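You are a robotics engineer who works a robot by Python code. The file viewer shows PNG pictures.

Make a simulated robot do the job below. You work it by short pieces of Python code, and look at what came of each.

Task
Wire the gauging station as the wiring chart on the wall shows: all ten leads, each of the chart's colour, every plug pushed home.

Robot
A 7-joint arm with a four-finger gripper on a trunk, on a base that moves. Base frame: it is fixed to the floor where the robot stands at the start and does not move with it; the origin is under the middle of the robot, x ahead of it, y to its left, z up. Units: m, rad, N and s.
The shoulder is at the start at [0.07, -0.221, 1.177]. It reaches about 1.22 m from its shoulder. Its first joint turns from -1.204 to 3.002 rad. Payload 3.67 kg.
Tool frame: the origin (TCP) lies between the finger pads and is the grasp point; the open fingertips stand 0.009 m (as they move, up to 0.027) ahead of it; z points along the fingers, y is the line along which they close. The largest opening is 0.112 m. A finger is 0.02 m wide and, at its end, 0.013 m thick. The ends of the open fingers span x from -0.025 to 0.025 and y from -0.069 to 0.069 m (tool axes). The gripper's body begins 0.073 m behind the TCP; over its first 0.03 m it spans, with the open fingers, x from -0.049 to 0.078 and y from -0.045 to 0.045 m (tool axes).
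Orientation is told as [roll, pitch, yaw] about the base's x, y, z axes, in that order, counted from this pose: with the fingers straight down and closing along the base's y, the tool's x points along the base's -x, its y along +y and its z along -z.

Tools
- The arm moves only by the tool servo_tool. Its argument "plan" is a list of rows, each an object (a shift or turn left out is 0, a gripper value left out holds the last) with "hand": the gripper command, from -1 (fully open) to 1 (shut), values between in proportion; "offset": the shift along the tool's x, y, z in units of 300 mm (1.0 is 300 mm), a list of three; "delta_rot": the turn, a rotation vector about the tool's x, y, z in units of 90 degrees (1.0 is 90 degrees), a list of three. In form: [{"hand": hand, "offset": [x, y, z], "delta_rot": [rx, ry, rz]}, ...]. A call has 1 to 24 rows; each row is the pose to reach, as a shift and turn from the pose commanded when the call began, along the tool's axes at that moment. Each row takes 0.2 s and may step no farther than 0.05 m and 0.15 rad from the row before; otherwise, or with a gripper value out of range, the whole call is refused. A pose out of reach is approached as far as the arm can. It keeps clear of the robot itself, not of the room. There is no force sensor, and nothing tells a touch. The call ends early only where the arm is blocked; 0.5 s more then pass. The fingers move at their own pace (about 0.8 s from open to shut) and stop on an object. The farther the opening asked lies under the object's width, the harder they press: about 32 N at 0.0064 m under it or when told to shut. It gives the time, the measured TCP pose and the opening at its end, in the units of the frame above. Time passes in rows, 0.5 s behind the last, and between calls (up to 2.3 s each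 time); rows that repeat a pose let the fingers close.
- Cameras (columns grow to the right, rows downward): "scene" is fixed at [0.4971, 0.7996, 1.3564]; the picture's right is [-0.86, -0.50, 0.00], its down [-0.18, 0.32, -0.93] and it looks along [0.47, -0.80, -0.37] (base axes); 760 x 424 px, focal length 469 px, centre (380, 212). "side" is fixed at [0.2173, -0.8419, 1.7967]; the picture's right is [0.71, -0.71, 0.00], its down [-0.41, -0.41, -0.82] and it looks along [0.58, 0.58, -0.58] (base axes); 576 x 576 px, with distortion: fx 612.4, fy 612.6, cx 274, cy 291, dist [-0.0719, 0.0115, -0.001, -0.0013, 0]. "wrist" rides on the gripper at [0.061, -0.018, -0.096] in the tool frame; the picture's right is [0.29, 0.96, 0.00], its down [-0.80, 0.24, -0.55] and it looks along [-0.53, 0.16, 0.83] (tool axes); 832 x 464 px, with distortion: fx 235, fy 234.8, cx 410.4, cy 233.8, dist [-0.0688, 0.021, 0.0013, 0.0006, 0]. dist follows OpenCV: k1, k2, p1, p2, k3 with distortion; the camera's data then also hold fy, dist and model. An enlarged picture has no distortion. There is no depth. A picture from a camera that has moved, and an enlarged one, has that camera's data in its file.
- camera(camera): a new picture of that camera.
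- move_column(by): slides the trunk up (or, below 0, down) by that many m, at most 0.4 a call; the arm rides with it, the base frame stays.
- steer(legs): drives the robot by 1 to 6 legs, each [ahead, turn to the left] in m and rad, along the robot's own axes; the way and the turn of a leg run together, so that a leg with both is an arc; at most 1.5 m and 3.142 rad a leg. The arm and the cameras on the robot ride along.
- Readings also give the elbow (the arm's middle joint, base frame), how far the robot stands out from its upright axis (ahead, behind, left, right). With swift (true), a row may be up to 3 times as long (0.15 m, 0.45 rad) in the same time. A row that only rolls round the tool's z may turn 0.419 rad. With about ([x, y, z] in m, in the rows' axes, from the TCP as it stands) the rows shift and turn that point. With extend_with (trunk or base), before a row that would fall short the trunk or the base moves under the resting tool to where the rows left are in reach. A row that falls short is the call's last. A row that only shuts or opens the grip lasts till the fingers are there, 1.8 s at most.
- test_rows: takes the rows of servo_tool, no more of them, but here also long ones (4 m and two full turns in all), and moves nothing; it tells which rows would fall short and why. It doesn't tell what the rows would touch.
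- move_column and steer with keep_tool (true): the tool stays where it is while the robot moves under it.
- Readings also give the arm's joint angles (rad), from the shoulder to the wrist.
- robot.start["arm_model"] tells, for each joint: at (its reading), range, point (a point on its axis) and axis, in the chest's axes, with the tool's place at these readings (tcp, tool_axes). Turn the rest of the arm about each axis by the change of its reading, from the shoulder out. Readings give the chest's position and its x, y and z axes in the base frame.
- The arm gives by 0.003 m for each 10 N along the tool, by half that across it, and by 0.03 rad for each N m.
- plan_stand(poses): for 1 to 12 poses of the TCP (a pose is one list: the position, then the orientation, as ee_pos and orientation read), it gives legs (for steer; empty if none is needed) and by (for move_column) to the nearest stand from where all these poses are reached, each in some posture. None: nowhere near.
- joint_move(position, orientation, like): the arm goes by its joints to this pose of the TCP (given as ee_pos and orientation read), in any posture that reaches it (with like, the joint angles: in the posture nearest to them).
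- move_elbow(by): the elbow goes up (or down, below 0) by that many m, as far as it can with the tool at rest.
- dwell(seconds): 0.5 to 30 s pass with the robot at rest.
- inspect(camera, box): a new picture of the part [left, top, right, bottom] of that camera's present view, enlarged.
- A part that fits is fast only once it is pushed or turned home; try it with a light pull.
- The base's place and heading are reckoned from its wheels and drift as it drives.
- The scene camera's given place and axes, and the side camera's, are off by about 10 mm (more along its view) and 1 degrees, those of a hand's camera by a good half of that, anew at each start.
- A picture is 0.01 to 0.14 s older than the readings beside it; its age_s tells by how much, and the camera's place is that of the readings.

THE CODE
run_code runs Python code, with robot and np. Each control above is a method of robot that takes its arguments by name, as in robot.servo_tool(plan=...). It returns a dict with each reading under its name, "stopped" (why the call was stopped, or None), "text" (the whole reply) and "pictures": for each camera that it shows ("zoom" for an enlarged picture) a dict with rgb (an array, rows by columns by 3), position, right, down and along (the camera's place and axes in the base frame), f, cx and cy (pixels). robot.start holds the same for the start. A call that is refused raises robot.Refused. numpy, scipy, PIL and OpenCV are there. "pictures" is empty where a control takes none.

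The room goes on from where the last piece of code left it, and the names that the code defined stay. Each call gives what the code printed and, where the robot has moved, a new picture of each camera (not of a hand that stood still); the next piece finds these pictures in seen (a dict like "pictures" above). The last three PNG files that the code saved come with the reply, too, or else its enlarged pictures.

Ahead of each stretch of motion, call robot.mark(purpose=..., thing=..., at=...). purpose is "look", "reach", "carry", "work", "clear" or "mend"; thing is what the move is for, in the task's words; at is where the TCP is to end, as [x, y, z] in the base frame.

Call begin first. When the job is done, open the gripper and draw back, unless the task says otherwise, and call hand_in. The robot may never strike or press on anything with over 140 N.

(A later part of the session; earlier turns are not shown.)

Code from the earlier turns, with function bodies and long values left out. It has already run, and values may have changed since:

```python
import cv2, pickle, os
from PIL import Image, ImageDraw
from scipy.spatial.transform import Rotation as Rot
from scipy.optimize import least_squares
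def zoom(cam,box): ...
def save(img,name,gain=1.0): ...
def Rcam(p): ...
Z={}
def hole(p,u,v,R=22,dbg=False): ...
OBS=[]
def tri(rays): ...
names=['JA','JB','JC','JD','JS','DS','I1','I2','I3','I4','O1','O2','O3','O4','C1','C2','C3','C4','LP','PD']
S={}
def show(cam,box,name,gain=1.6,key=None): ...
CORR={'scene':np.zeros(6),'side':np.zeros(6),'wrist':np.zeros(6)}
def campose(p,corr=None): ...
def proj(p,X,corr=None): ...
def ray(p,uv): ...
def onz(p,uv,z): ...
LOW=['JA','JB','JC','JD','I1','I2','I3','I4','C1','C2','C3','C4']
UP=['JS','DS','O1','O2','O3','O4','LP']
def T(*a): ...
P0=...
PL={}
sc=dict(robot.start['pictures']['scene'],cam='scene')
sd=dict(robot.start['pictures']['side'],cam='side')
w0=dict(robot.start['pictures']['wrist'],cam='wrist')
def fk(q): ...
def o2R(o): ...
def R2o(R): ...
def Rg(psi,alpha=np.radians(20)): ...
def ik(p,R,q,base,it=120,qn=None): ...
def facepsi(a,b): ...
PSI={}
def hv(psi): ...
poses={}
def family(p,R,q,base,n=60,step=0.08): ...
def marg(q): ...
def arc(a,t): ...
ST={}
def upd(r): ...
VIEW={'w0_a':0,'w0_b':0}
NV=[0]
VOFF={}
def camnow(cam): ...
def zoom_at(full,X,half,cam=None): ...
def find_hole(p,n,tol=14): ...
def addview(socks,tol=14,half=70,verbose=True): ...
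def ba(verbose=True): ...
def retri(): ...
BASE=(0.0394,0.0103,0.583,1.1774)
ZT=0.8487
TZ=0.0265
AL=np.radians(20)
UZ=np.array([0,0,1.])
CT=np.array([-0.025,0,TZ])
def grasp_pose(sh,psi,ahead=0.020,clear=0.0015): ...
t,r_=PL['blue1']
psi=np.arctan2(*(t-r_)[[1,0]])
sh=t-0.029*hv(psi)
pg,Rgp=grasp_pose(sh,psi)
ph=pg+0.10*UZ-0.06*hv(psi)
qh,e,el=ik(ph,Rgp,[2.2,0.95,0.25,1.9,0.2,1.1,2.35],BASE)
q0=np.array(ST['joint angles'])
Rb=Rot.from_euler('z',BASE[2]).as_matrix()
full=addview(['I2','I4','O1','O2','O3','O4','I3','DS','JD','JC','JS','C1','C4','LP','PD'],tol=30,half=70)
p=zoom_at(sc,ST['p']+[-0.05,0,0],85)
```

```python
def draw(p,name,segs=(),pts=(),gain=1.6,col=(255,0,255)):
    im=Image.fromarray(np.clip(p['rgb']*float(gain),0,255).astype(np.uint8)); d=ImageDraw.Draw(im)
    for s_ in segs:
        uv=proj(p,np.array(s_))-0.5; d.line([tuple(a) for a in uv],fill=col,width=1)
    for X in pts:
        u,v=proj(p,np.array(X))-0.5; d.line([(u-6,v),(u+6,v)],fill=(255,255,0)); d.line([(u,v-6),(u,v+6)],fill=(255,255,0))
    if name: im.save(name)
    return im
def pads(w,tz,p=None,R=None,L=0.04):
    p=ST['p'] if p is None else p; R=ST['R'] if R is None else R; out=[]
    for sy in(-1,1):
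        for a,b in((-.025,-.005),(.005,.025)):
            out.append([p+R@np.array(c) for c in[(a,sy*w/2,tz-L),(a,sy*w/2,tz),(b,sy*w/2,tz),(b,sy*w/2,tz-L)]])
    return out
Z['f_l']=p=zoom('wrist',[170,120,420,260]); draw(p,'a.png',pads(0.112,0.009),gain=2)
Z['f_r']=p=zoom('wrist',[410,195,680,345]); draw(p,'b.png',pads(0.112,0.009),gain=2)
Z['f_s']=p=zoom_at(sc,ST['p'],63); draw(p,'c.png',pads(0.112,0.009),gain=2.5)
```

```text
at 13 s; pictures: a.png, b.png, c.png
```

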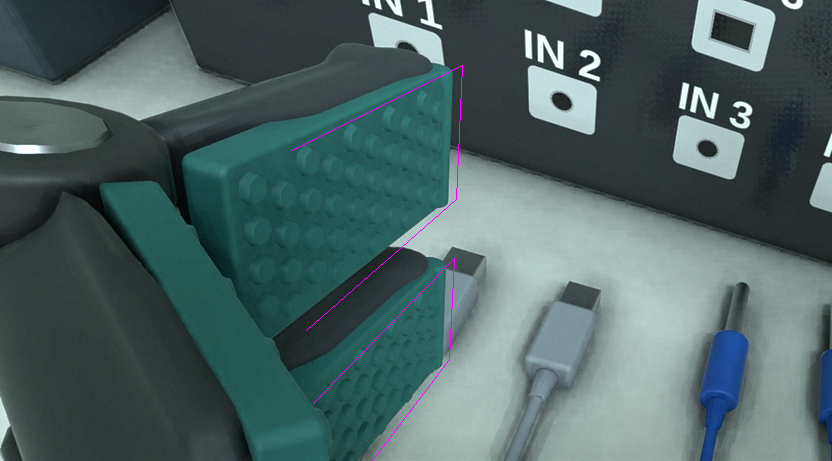

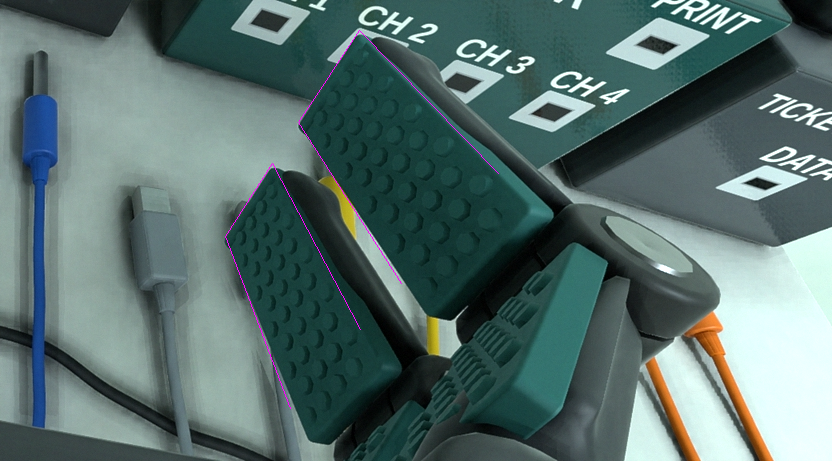

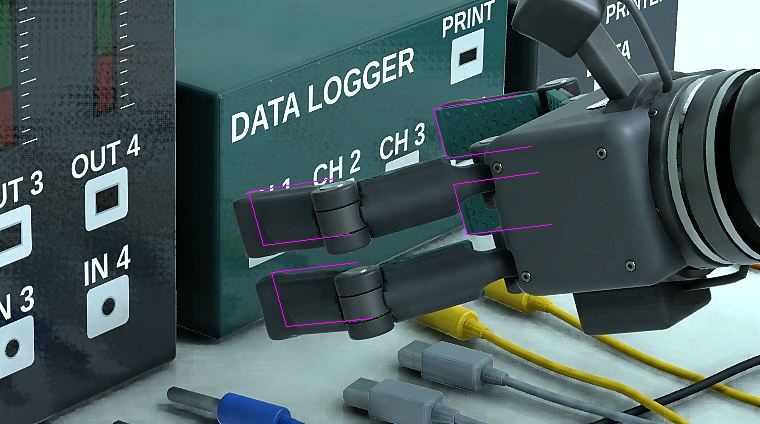

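```python
from scipy.spatial.transform import Slerp
CMD={'p':ph.copy(),'R':Rgp.copy(),'hand':-1.0}
def w2h(w): return float(np.clip(1-2*w/0.112,-1,1))
def send(rows,**kw):
    "rows: list of (p,R,hand) in base frame"
    r=None
    for i in range(0,len(rows),24):
        ch=rows[i:i+24]; p0,R0_=CMD['p'],CMD['R']
        plan=[{'hand':float(h),'offset':(R0_.T@(p-p0)/0.3).tolist(),'delta_rot':(Rot.from_matrix(R0_.T@R).as_rotvec()/(np.pi/2)).tolist()} for p,R,h in ch]
        r=robot.servo_tool(plan=plan,**kw); upd(r)
        CMD.update(p=ch[-1][0].copy(),R=ch[-1][1].copy(),hand=ch[-1][2])
        e=ST['p']-CMD['p']; er=Rot.from_matrix(ST['R']@CMD['R'].T).as_rotvec()
        extra=[l for l in r['text'].split('\n') if l.split(':')[0] not in('time','ee_pos','orientation','width','joint angles','elbow','trunk travel left (down, up)','robot x, y, heading','stands out','chest position','chest axes')]
        print('   err mm',(e*1000).round(1),'mrad',(er*1000).round(0),'rows',len(ch),extra)
        if r['stopped'] or np.linalg.norm(e)>0.012:
            print('!!',r['text']); raise RuntimeError('stopped or short')
    return r
def path(wps,v=0.04,vend=0.012,blend=0.03,w=None,wat=(0,1),vstart=0.015,vrot=0.11):
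    "smooth rows from the commanded pose through waypoints (p,R)"
    P=[CMD['p']]+[np.array(a[0]) for a in wps]; Rs=Rot.from_matrix([CMD['R']]+[a[1] for a in wps])
    L=[max(np.linalg.norm(P[i+1]-P[i]),(Rs[i+1]*Rs[i].inv()).magnitude()*v/vrot,1e-6) for i in range(len(P)-1)]
    s=np.r_[0,np.cumsum(L)]; tot=s[-1]; sl=Slerp(s,Rs); P=np.array(P)
    lin=lambda x:np.array([np.interp(x,s,P[:,k]) for k in range(3)]).T
    def pos(x):
        b=min(blend,x,tot-x); return lin(np.linspace(x-b,x+b,15)).mean(0)
    xs=[0]; a=0.012
    while xs[-1]<tot:
        x=xs[-1]; xs.append(x+min(v,np.sqrt(vstart**2+2*a*x),np.sqrt(vend**2+1.0*a*max(tot-x-vend,0)*0.6)))
    xs=np.array(xs[1:])*tot/xs[-1]; xs[-1]=tot
    h0=CMD['hand']; h1=h0 if w is None else w2h(w)
    return [(pos(x),sl([min(x,tot)]).as_matrix()[0],h1 if x/tot>=wat[0] else h0) for x in xs]
def plugpose(n):
    t,r_=PL[n]; psi=np.arctan2(*(t-r_)[[1,0]]); return t,psi
ZT=0.8491
t,psi=plugpose('blue1'); sh=t-0.029*hv(psi)
pg,Rgp=grasp_pose(sh,psi)
r=send(path([(pg+0.05*UZ-0.005*hv(psi),Rgp),(pg+0.022*UZ,Rgp)],w=0.032))
full=addview(['I3','I2','I4'],tol=14,half=70)
Z['f2']=p=zoom('wrist',[290,110,530,300]); draw(p,'a.png',pads(ST['width'],TZ)+[[sh,sh-0.029*hv(psi)]],pts=PL['blue1'],gain=2)
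p=zoom_at(sc,ST['p'],63); draw(p,'b.png',pads(ST['width'],TZ),pts=PL['blue1'],gain=2.5)
p=zoom_at(sd,ST['p'],48); draw(p,'c.png',pads(ST['width'],TZ),pts=PL['blue1'],gain=2.2)
```

```text
t 14.9 p [1.0074, -0.0547, 0.9037] o [-0.007, 1.219, 2.991] w 0.032 q [2.194, 0.946, 0.274, 1.95, 0.269, 1.23, 2.346] el [0.6784, -0.3286, 1.3299] stopped None
   err mm [ 1.2 -1.1 -1.5] mrad [3. 2. 3.] rows 6 ["joints allow a turn about the tool's z of: [1.047, -6.283]"]
view 3 {'I3': ([2.5, -1.5], 60), 'I2': ([1.1, -0.7], 57), 'I4': ([4.7, -2.0], 50)}
at 15 s; pictures: scene, wrist, side, a.png, b.png, c.png
```

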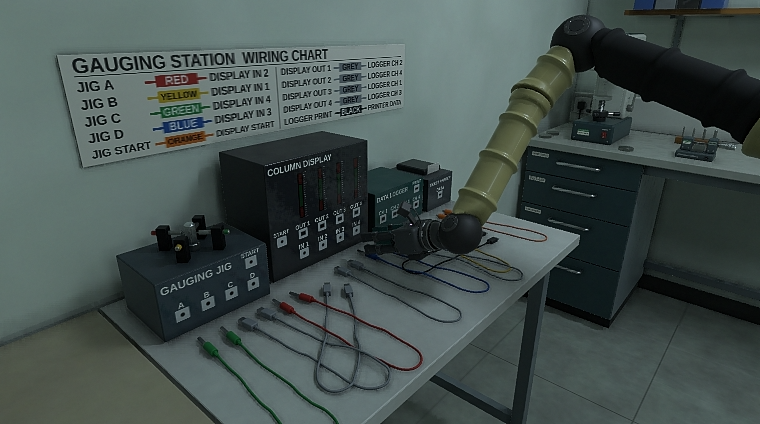

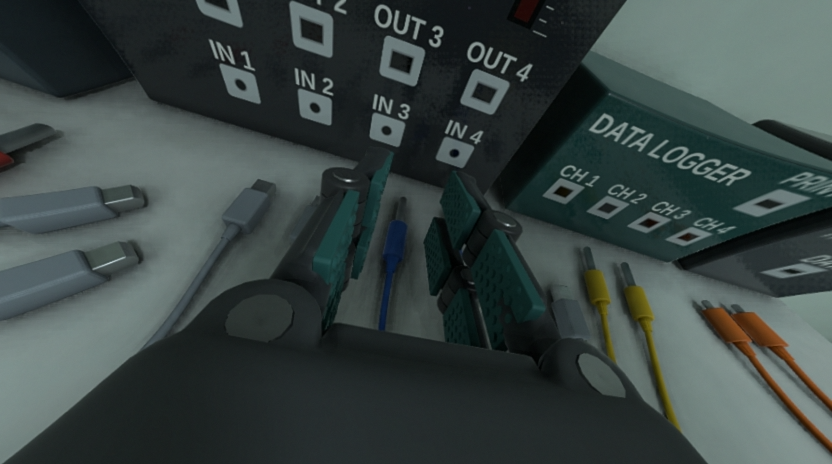

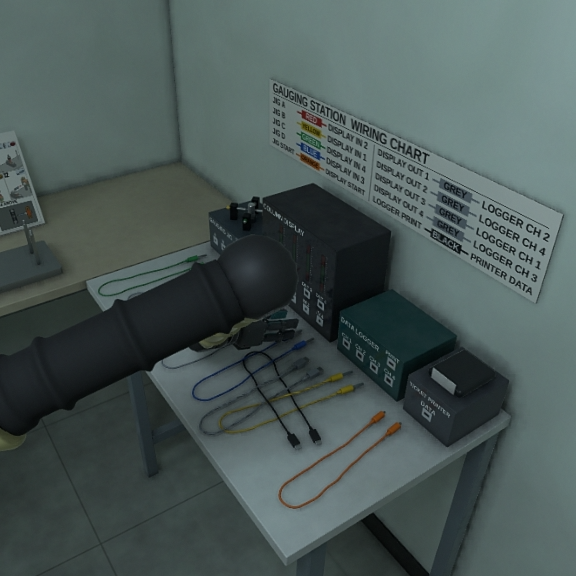

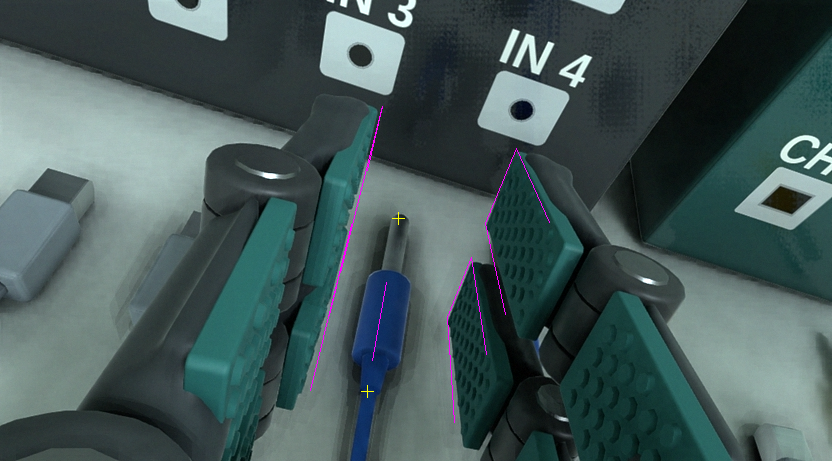

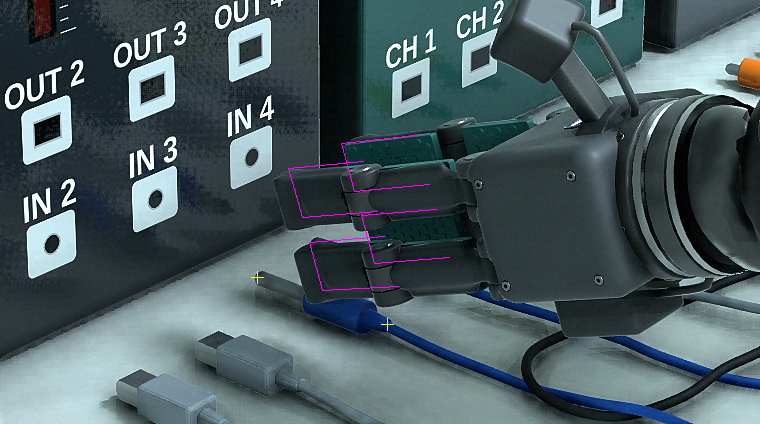

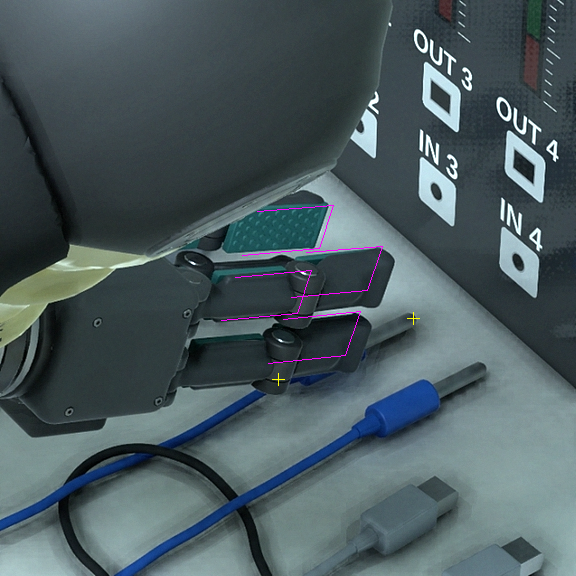

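```python
ba(False); retri()
t,psi=plugpose('blue1'); sh=t-0.029*hv(psi); sh[2]=ZT+0.007
pg,Rgp=grasp_pose(sh,psi)
BIAS=np.array([0.0008,-0.001,-0.0011])
rows=path([(pg-BIAS,Rgp)],v=0.012,vstart=0.01,vend=0.005)
r=send(rows+[(pg-BIAS,Rgp,w2h(0.005))])
p=zoom('wrist',[320,150,480,280]); draw(p,'a.png',pts=PL['blue1'],gain=2)
p=zoom_at(sc,ST['p'],63); draw(p,'b.png',pads(ST['width'],TZ),pts=PL['blue1'],gain=2.5)
p=zoom_at(sd,ST['p']+0.02*hv(psi),48); draw(p,'c.png',pads(ST['width'],TZ),pts=PL['blue1'],gain=2.2)
```

```text
t 16.2 p [1.0036, -0.0529, 0.8843] o [-0.007, 1.217, 2.993] w 0.0139 q [2.147, 0.939, 0.288, 1.937, 0.25, 1.239, 2.374] el [0.687, -0.325, 1.321] stopped None
   err mm [-1.3 -0.1  0. ] mrad [3. 4. 5.] rows 4 ["joints allow a turn about the tool's z of: [0.873, -6.283]"]
at 16 s; pictures: scene, wrist, side, a.png, b.png, c.png
```

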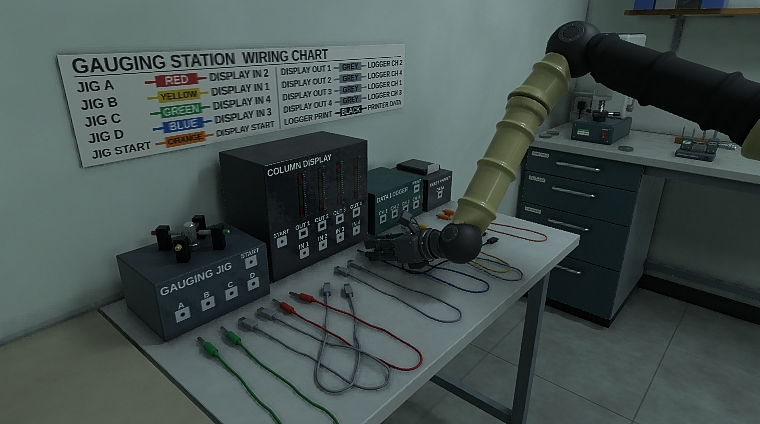

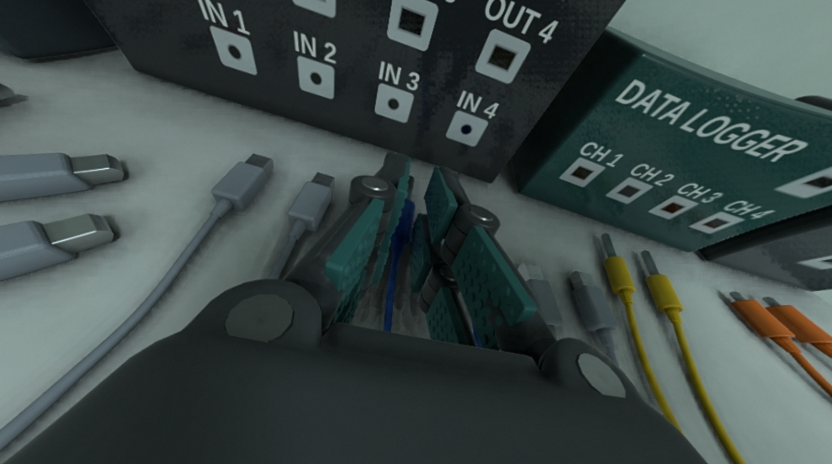

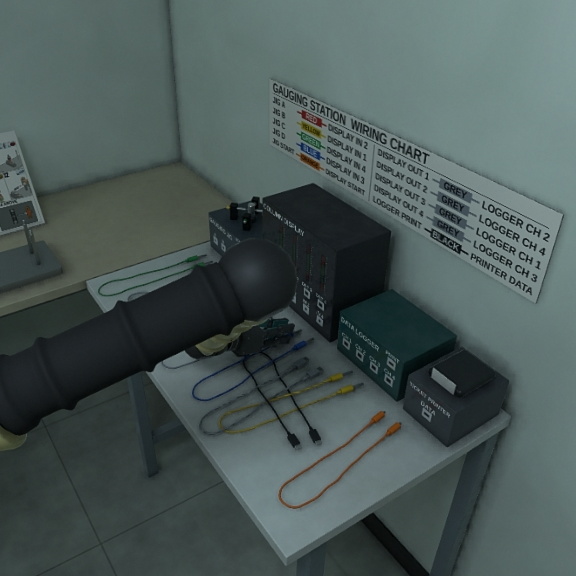

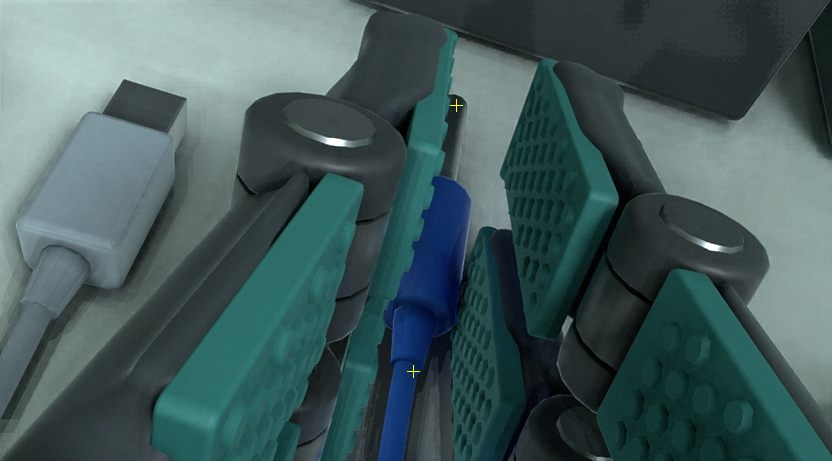

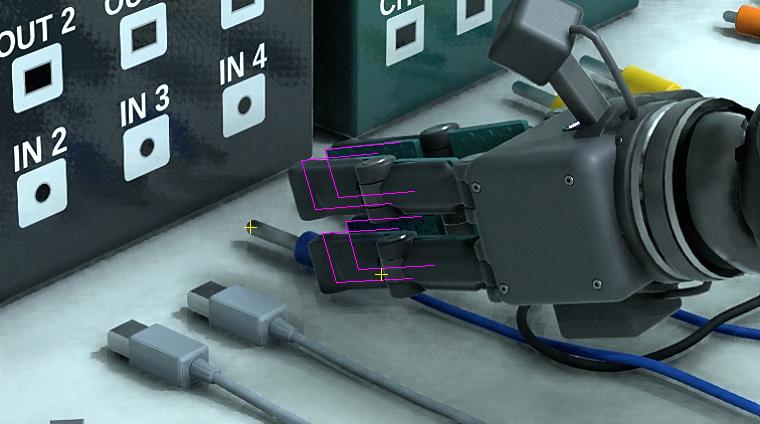

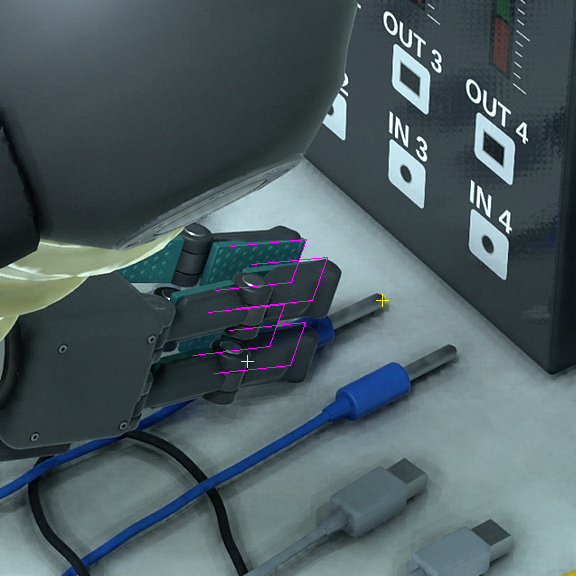

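```python
HELD={}
def set_held(kind,tip,ax):
    HELD.update(kind=kind,tip=ST['R'].T@(tip-ST['p']),ax=ST['R'].T@ax); HELD['tip'][1]=0; HELD['ax'][1]=0; HELD['ax']/=np.linalg.norm(HELD['ax'])
def held_world(): return ST['p']+ST['R']@HELD['tip'],ST['R']@HELD['ax']
def ins_pose(n,gap):
    "tool pose that puts the held tip gap in front of socket n, on its axis"
    a=HELD['ax']; y=np.array([0,1.,0]); y=y-a*(a@y); y/=np.linalg.norm(y); Ft=np.array([a,y,np.cross(a,y)]).T
    h=hv(PSI[n]); yr=np.cross(h,UZ); Fw=np.array([h,yr,np.cross(h,yr)]).T
    R=Fw@Ft.T; return S[n]-gap*h-R@HELD['tip'],R
t,psi=plugpose('blue1'); set_held('jack',t+[0,0,0.001],hv(psi)); print(HELD)
pi_,Ri=ins_pose('I3',0.008)
robot.mark(purpose='carry',thing='blue lead',at=pi_.tolist())
r=send(path([(CMD['p']+0.025*UZ,CMD['R']),(pi_-0.008*hv(PSI['I3']),Ri),(pi_,Ri)],v=0.02,vend=0.004,blend=0.012))
def crop(p,X,half,k=2):
    "software crop and enlargement round X"
    u,v=proj(p,np.array(X)); H,W=p['rgb'].shape[:2]; x0=int(np.clip(u-half,0,W-2*half)); y0=int(np.clip(v-half,0,H-2*half))
    q=dict(p); q['rgb']=cv2.resize(p['rgb'][y0:y0+2*half,x0:x0+2*half],None,fx=k,fy=k,interpolation=cv2.INTER_CUBIC); q.update(f=p['f']*k,cx=(p['cx']-x0)*k,cy=(p['cy']-y0)*k); return q
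full=camnow('wrist'); tip,ax=held_world()
V={}
V['w']=crop(zoom_at(full,tip-0.01*ax,70),tip-0.01*ax,200,2); V['s']=crop(zoom_at(sc,tip,64),tip-0.01*ax,100,4); V['d']=crop(zoom_at(sd,tip,48),tip-0.01*ax,100,4)
for k,nm in zip('wsd','abc'): draw(V[k],nm+'.png',pts=[tip,tip-0.029*ax,S['I3']],gain=2)
```

```text
{'kind': 'jack', 'tip': array([-0.0018,  0.    ,  0.0726]), 'ax': array([0.3465, 0.    , 0.9381])}
t 18.0 p [1.0307, -0.0284, 0.9169] o [-0.003, 1.214, 2.955] w 0.0139 q [2.161, 0.892, 0.335, 1.883, 0.363, 1.232, 2.321] el [0.6876, -0.3027, 1.3359] stopped None
   err mm [ 0.5 -0.2 -1.8] mrad [ 2.  3. -1.] rows 6 ["joints allow a turn about the tool's z of: [1.047, -6.283]"]
at 18 s; pictures: scene, wrist, side, a.png, b.png, c.png
```

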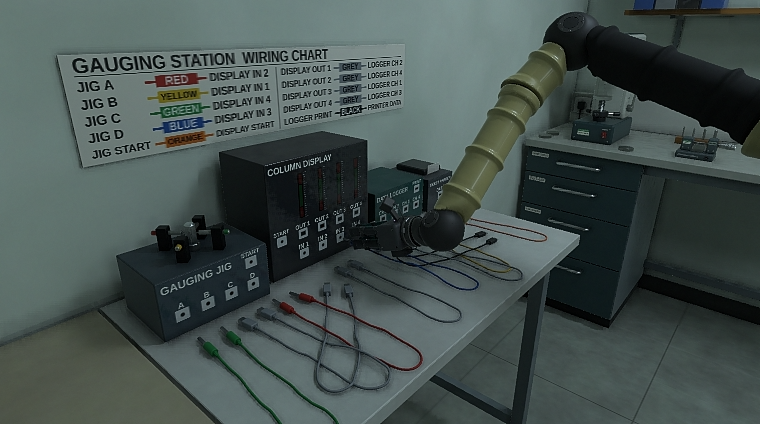

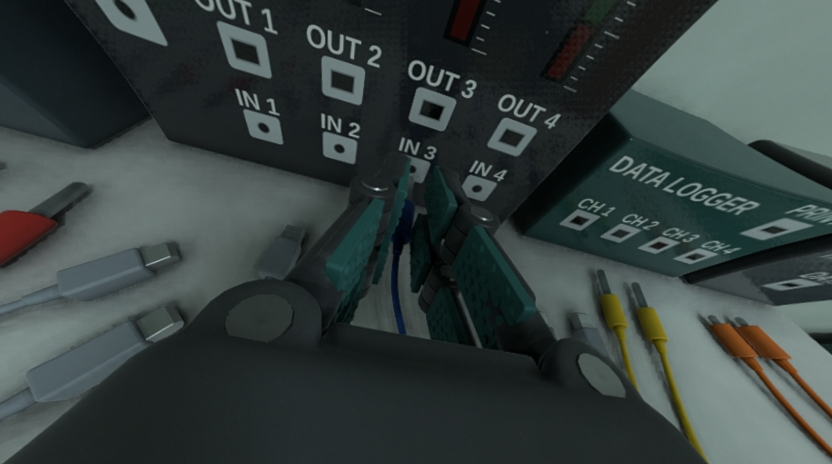

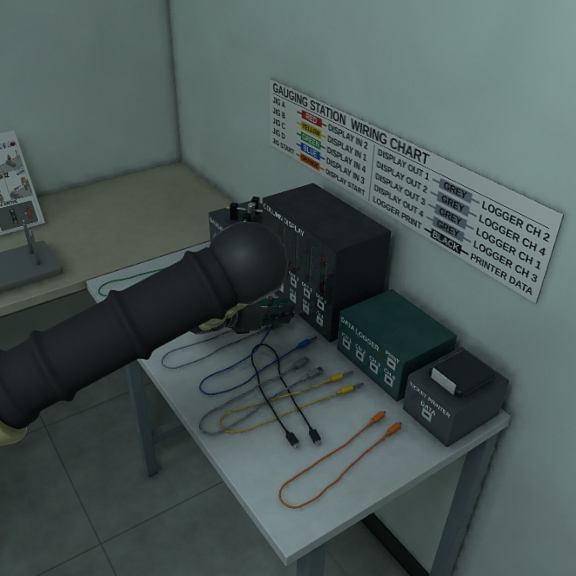

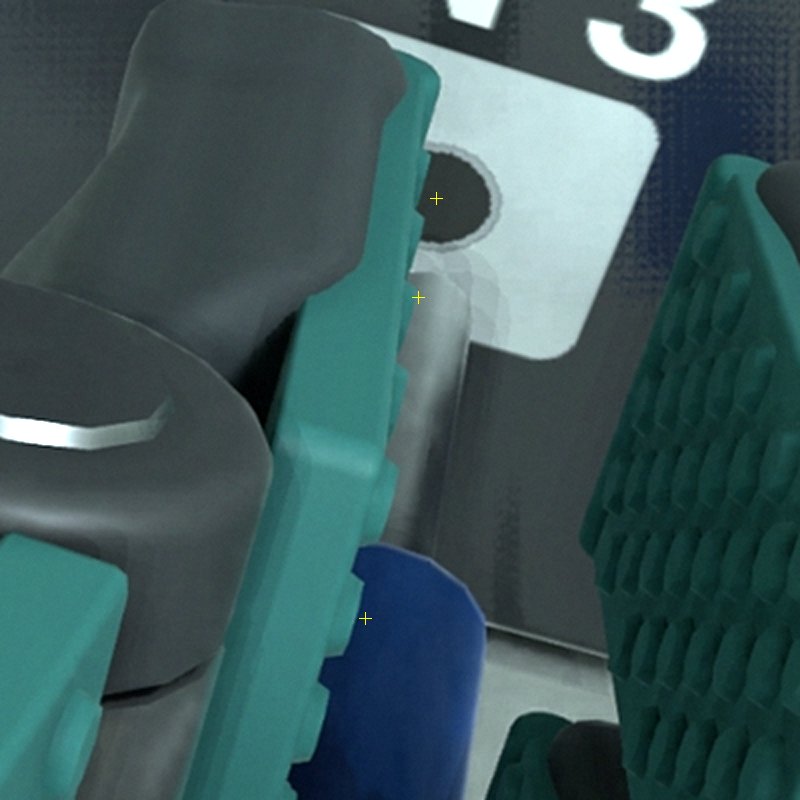

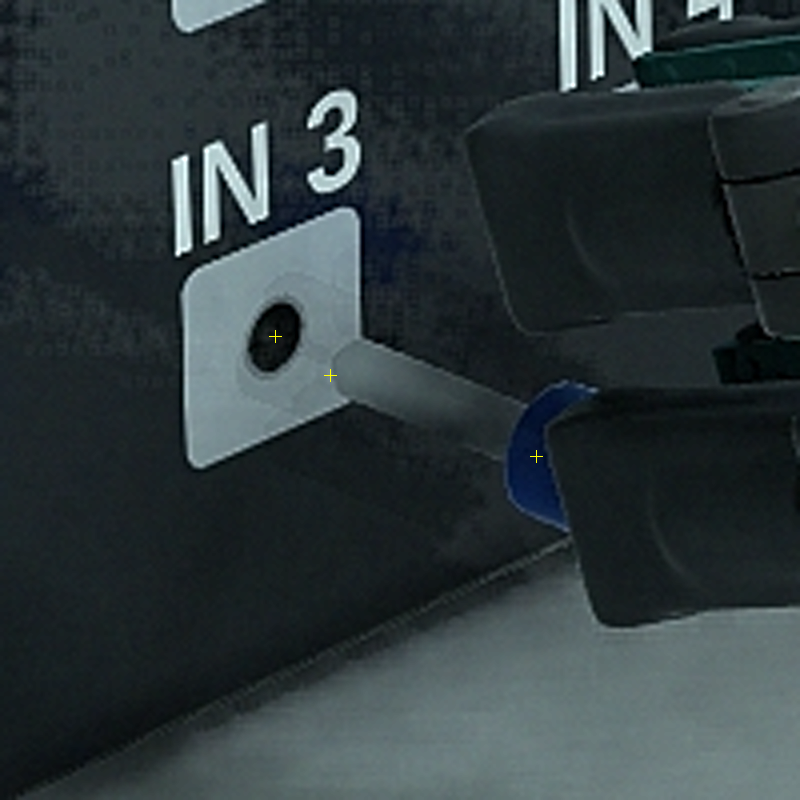

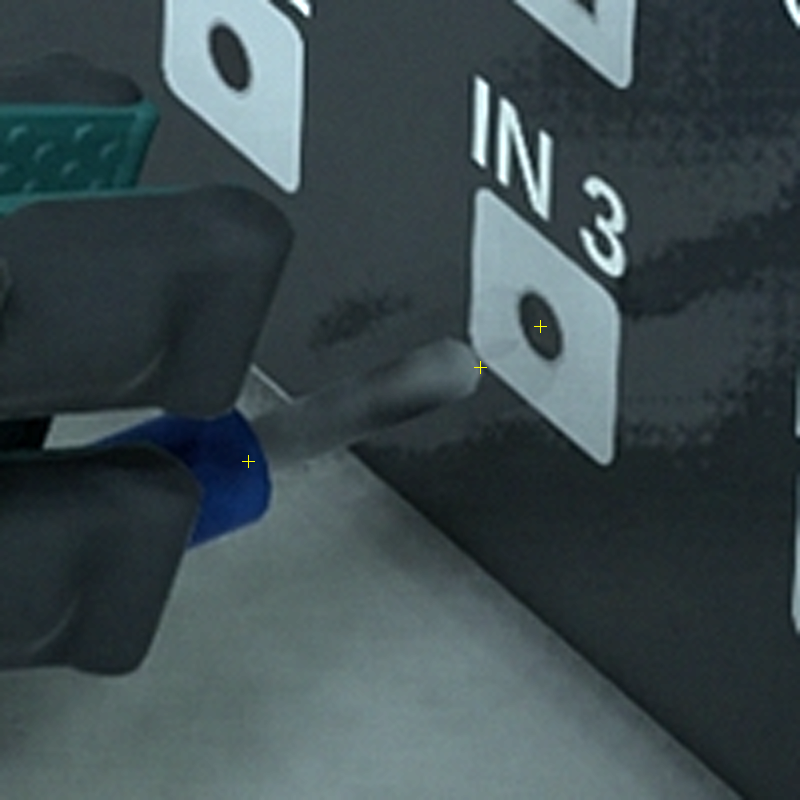

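```python
r=robot.camera(camera='wrist'); print(r['text'], {k:v for k,v in r.items() if k not in('pictures','text')})
R00=o2R(robot.start['orientation']); 
CAMR=R00.T@Rcam(w0); CAMP=R00.T@(np.array(w0['position'])-np.array(robot.start['ee_pos']))
def refresh():
    f=camnow('wrist'); R=Rcam(f)@CAMR.T; U,_,Vt=np.linalg.svd(R); R=U@Vt
    p=np.array(f['position'])-R@CAMP; return f,p,R
f,p_,R_=refresh(); print(CAMP,(p_-ST['p'])*1000,Rot.from_matrix(R_@ST['R'].T).as_rotvec()*1000)
tip,ax=held_world()
print('tip',T((V['s'],(340,364)),(V['d'],(470,360))),T((V['s'],(340,364)),(V['d'],(470,360)),(V['w'],(418,305))),tip)
def plane(p,uv1,uv2):
    n=np.cross(ray(p,uv1)[1],ray(p,uv2)[1]); return n/np.linalg.norm(n)
a=np.cross(plane(V['s'],(350,368),(512,432)),plane(V['d'],(455,366),(270,440))); a/=np.linalg.norm(a); a*=np.sign(a[0]); print(a,ax,np.degrees(np.arctan2(a[1],a[0])),np.degrees(np.arcsin(a[2])))
```

```text
taken {'stopped': None, 'taken': ''}
[ 0.0611 -0.0193 -0.0958] [-1.5636 -0.0973  1.5927] [-1.4794 -1.4109  2.3919]
tip (array([ 1.0956, -0.0404,  0.8916]), np.float64(0.1)) (array([ 1.0954, -0.0403,  0.8913]), np.float64(0.6)) [ 1.097  -0.0407  0.8899]
[ 0.9823 -0.1871 -0.0029] [ 0.9832 -0.1827 -0.003 ] -10.782244614670034 -0.16732646770862064
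at 18 s; pictures: none, as the robot has not moved
```

```python
def sync():
    f,p,R=refresh(); ST['p'],ST['R']=p,R; ST['full']=f; return f
def rel(n,X):
    h=hv(PSI[n]); d=X-S[n]; return np.array([d@h,d@np.cross(UZ,h),d[2]])*1000
def status(n):
    sync(); tip,ax=held_world(); h=hv(PSI[n])
    print('  tip in,left,up mm',rel(n,tip).round(1),'axis left,up deg',np.degrees([ax@np.cross(UZ,h),ax[2]]).round(1),'lag',rel(n,S[n]+ST['p']-CMD['p']).round(1))
    return rel(n,tip)
def views(n,X=None,names_='abc',wire=None):
    f=sync(); tip,ax=held_world(); X=tip-0.01*ax if X is None else X
    V['w']=crop(zoom_at(f,X,70),X,200,1); V['s']=crop(zoom_at(sc,X,64),X,100,3); V['d']=crop(zoom_at(sd,X,48),X,100,3)
    V['w']=crop(V['w'],X,200,1.5)
    ims=[draw(V[k],None,segs=wire(V[k]) if wire else (),pts=[tip,S[n]],gain=2) for k in 'wsd']
    out=Image.new('RGB',(1800,600))
    for i,im in enumerate(ims): out.paste(im,(600*i,0))
    out.save('v.png')
sync(); set_held('jack',np.array([1.0955,-0.0404,0.8915]),hv(PSI['I3'])+[0,0,-0.003]); print(HELD)
e=status('I3'); h=hv(PSI['I3']); lf=np.cross(UZ,h)
tgt=CMD['p']+((5-e[0])*h-e[1]*lf-e[2]*UZ)/1000
robot.mark(purpose='work',thing='blue lead',at=(tgt+0.024*h).tolist())
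p1=CMD['p']+((-3-e[0])*h-e[1]*lf-e[2]*UZ)/1000
r=send([(p1,CMD['R'],CMD['hand']),((p1+tgt)/2,CMD['R'],CMD['hand']),(tgt,CMD['R'],CMD['hand'])])
pw=r['pictures']['wrist']; print('CAMP',ST['R'].T@(np.array(pw['position'])-ST['p']))
status('I3'); views('I3')
```

```text
{'kind': 'jack', 'tip': array([-0.0019,  0.    ,  0.0726]), 'ax': array([0.3449, 0.    , 0.9386])}
  tip in,left,up mm [-9.1 -0.4 -0.4] axis left,up deg [ 0.1 -0.2] lag [-1.  -0.5 -0.3]
t 19.5 p [1.0432, -0.0307, 0.919] o [-0.003, 1.214, 2.955] w 0.0139 q [2.162, 0.881, 0.328, 1.85, 0.37, 1.201, 2.32] el [0.6892, -0.2973, 1.3364] stopped None
   err mm [-1.  -0.4 -0.2] mrad [ 2.  3. -1.] rows 3 ["joints allow a turn about the tool's z of: [1.047, -6.283]"]
Traceback (most recent call last):
  File "code24", line 24, in <module>
    pw=r['pictures']['wrist']; print('CAMP',ST['R'].T@(np.array(pw['position'])-ST['p']))
       ~~~~~~~~~~~~~^^^^^^^^^
KeyError: 'wrist'
at 20 s; pictures: scene, wrist, side
```

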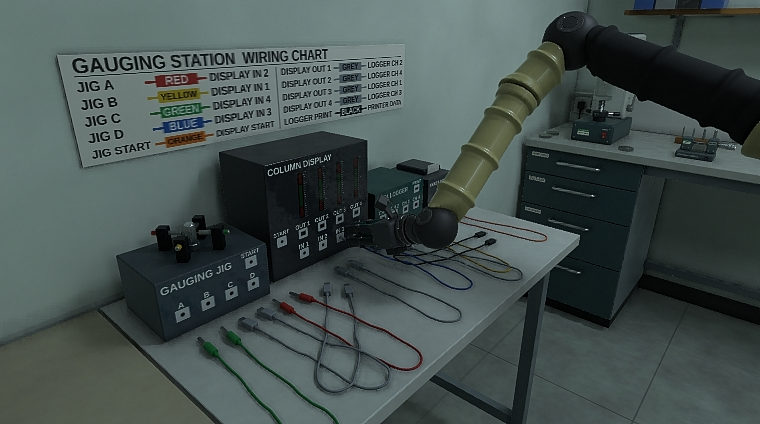

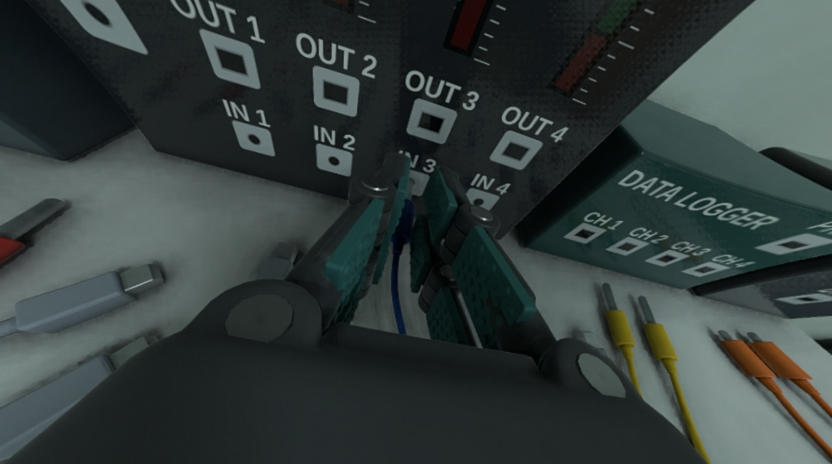

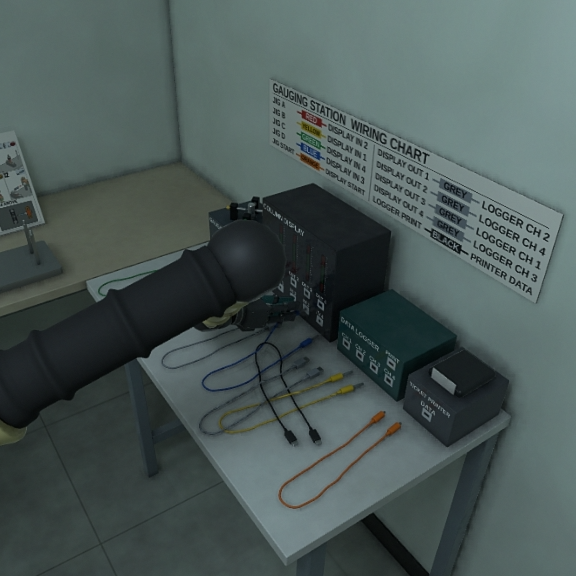

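```python
status('I3'); views('I3')
```

```text
tip in,left,up mm [ 4.8 -0.7 -1. ] axis left,up deg [ 0.1 -0.2] lag [-1.2 -1.2 -1.2]
at 20 s; pictures: v.png
```

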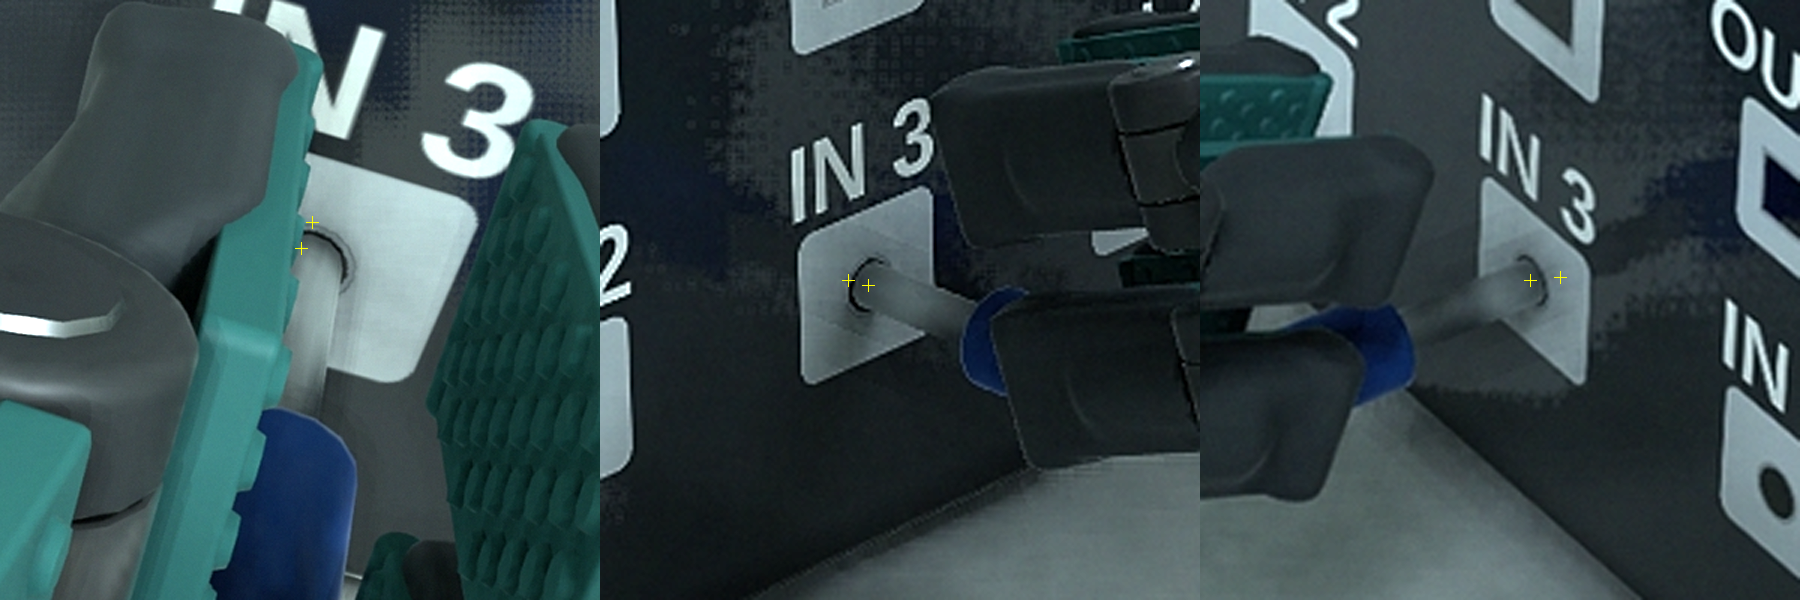

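```python
def line(d,n,hand=None):
    return [(CMD['p']+np.array(d)*(i+1)/n,CMD['R'],CMD['hand'] if hand is None else hand) for i in range(n)]
P5=CMD['p'].copy()
r=send(line(0.027*h,5))
status('I3'); views('I3',S['I3']-0.012*h)
```

```text
t 20.9 p [1.066, -0.0333, 0.9195] o [-0.006, 1.21, 2.953] w 0.0139 q [2.149, 0.88, 0.335, 1.794, 0.382, 1.148, 2.3] el [0.6881, -0.2955, 1.3324] stopped None
   err mm [-4.8  1.9  0.3] mrad [ 3.  6. -0.] rows 5 ["joints allow a turn about the tool's z of: [1.047, -6.283]"]
  tip in,left,up mm [28.4  0.3 -0.8] axis left,up deg [ 0.1 -0.6] lag [-4.4 -0.3 -0.6]
at 21 s; pictures: scene, wrist, side, v.png
```

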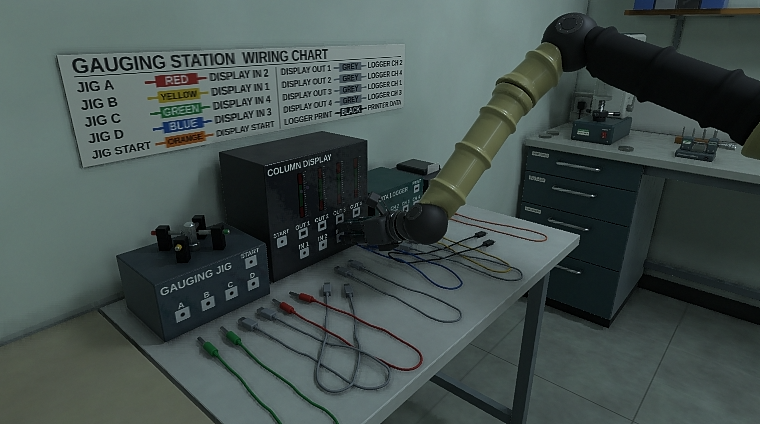

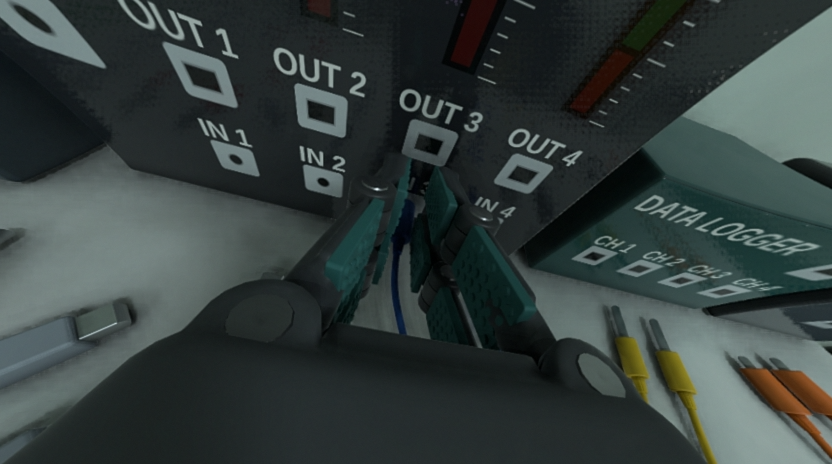

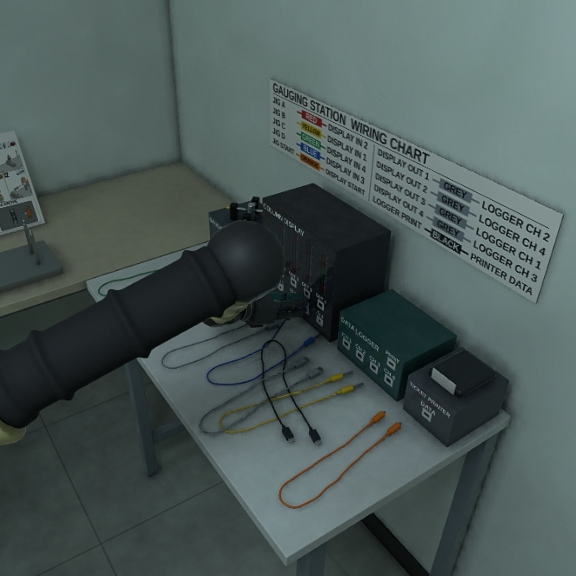

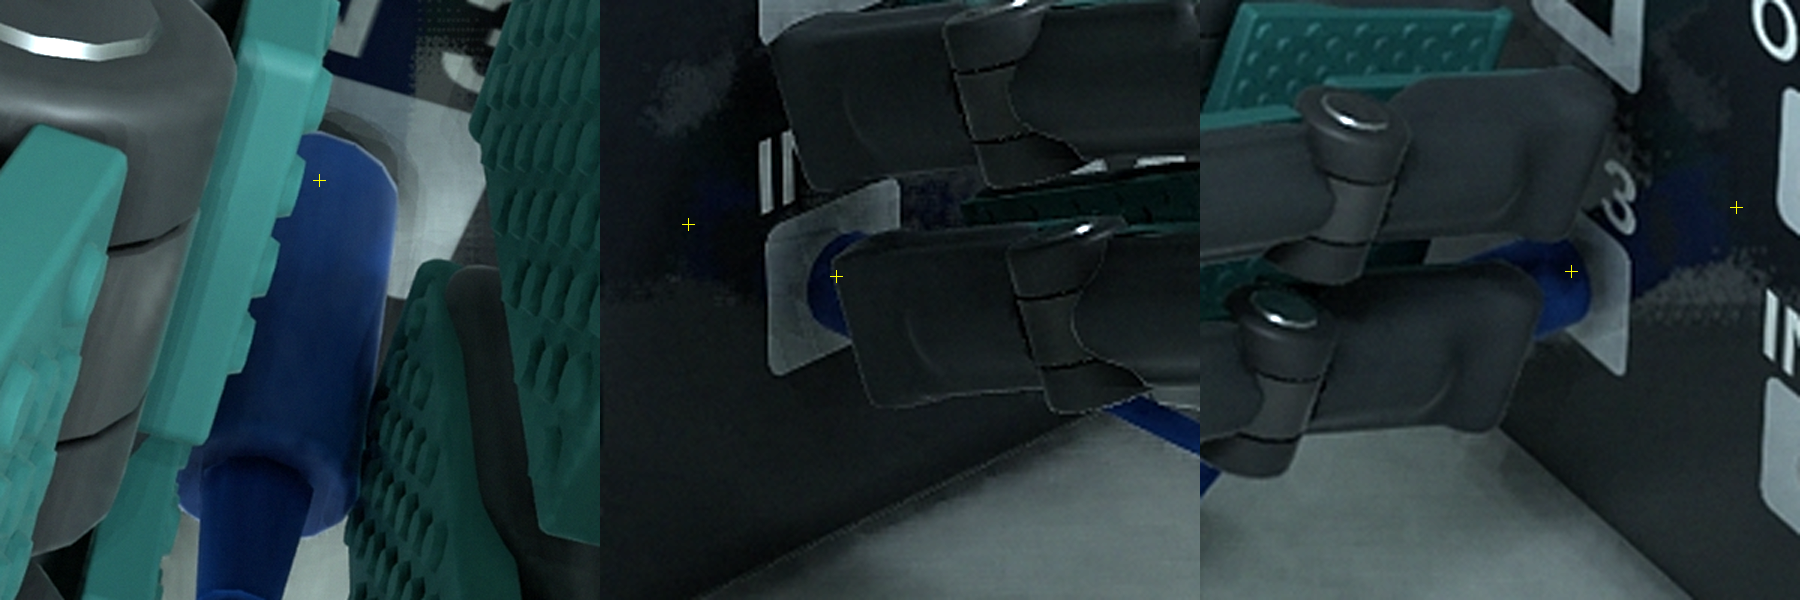

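```python
def bluemask(p):
    a=p['rgb'].astype(float); return (a[...,2]>1.45*a[...,0]+4)&(a[...,2]>1.3*a[...,1])
def snap(n):
    X=S[n]-0.01*hv(PSI[n]); return {'s':crop(zoom_at(sc,X,64),X,50,6),'d':crop(zoom_at(sd,X,48),X,50,6)}
def cmp_(snaps,n,name='c.png',gain=2.5,segs=()):
    out=Image.new('RGB',(600*len(snaps),1200))
    for i,s_ in enumerate(snaps):
        for j,k in enumerate('sd'): out.paste(draw(s_[k],None,pts=[S[n]],segs=segs,gain=gain),(600*i,600*j))
    out.save(name)
def circ(n,r_,back=0):
    h=hv(PSI[n]); l=np.cross(UZ,h); return [S[n]-back*h+r_*(np.cos(a)*l+np.sin(a)*UZ) for a in np.linspace(0,2*np.pi,40)]
s0=snap('I3')
r=send(line(0.003*h,1)); status('I3')
s1=snap('I3'); cmp_([s0,s1],'I3',segs=[circ('I3',0.007)])
```

```text
t 21.5 p [1.0682, -0.0343, 0.9198] o [0.0, 1.206, 2.955] w 0.0139 q [2.147, 0.878, 0.337, 1.787, 0.386, 1.145, 2.299] el [0.689, -0.2934, 1.3338] stopped None
   err mm [-5.5  1.4  0.6] mrad [ 2. 11. -4.] rows 1 ["joints allow a turn about the tool's z of: [1.047, -6.283]"]
  tip in,left,up mm [30.7  0.7 -1.1] axis left,up deg [ 0.1 -0.7] lag [-5.1  0.2 -0.6]
at 22 s; pictures: scene, wrist, side, c.png
```

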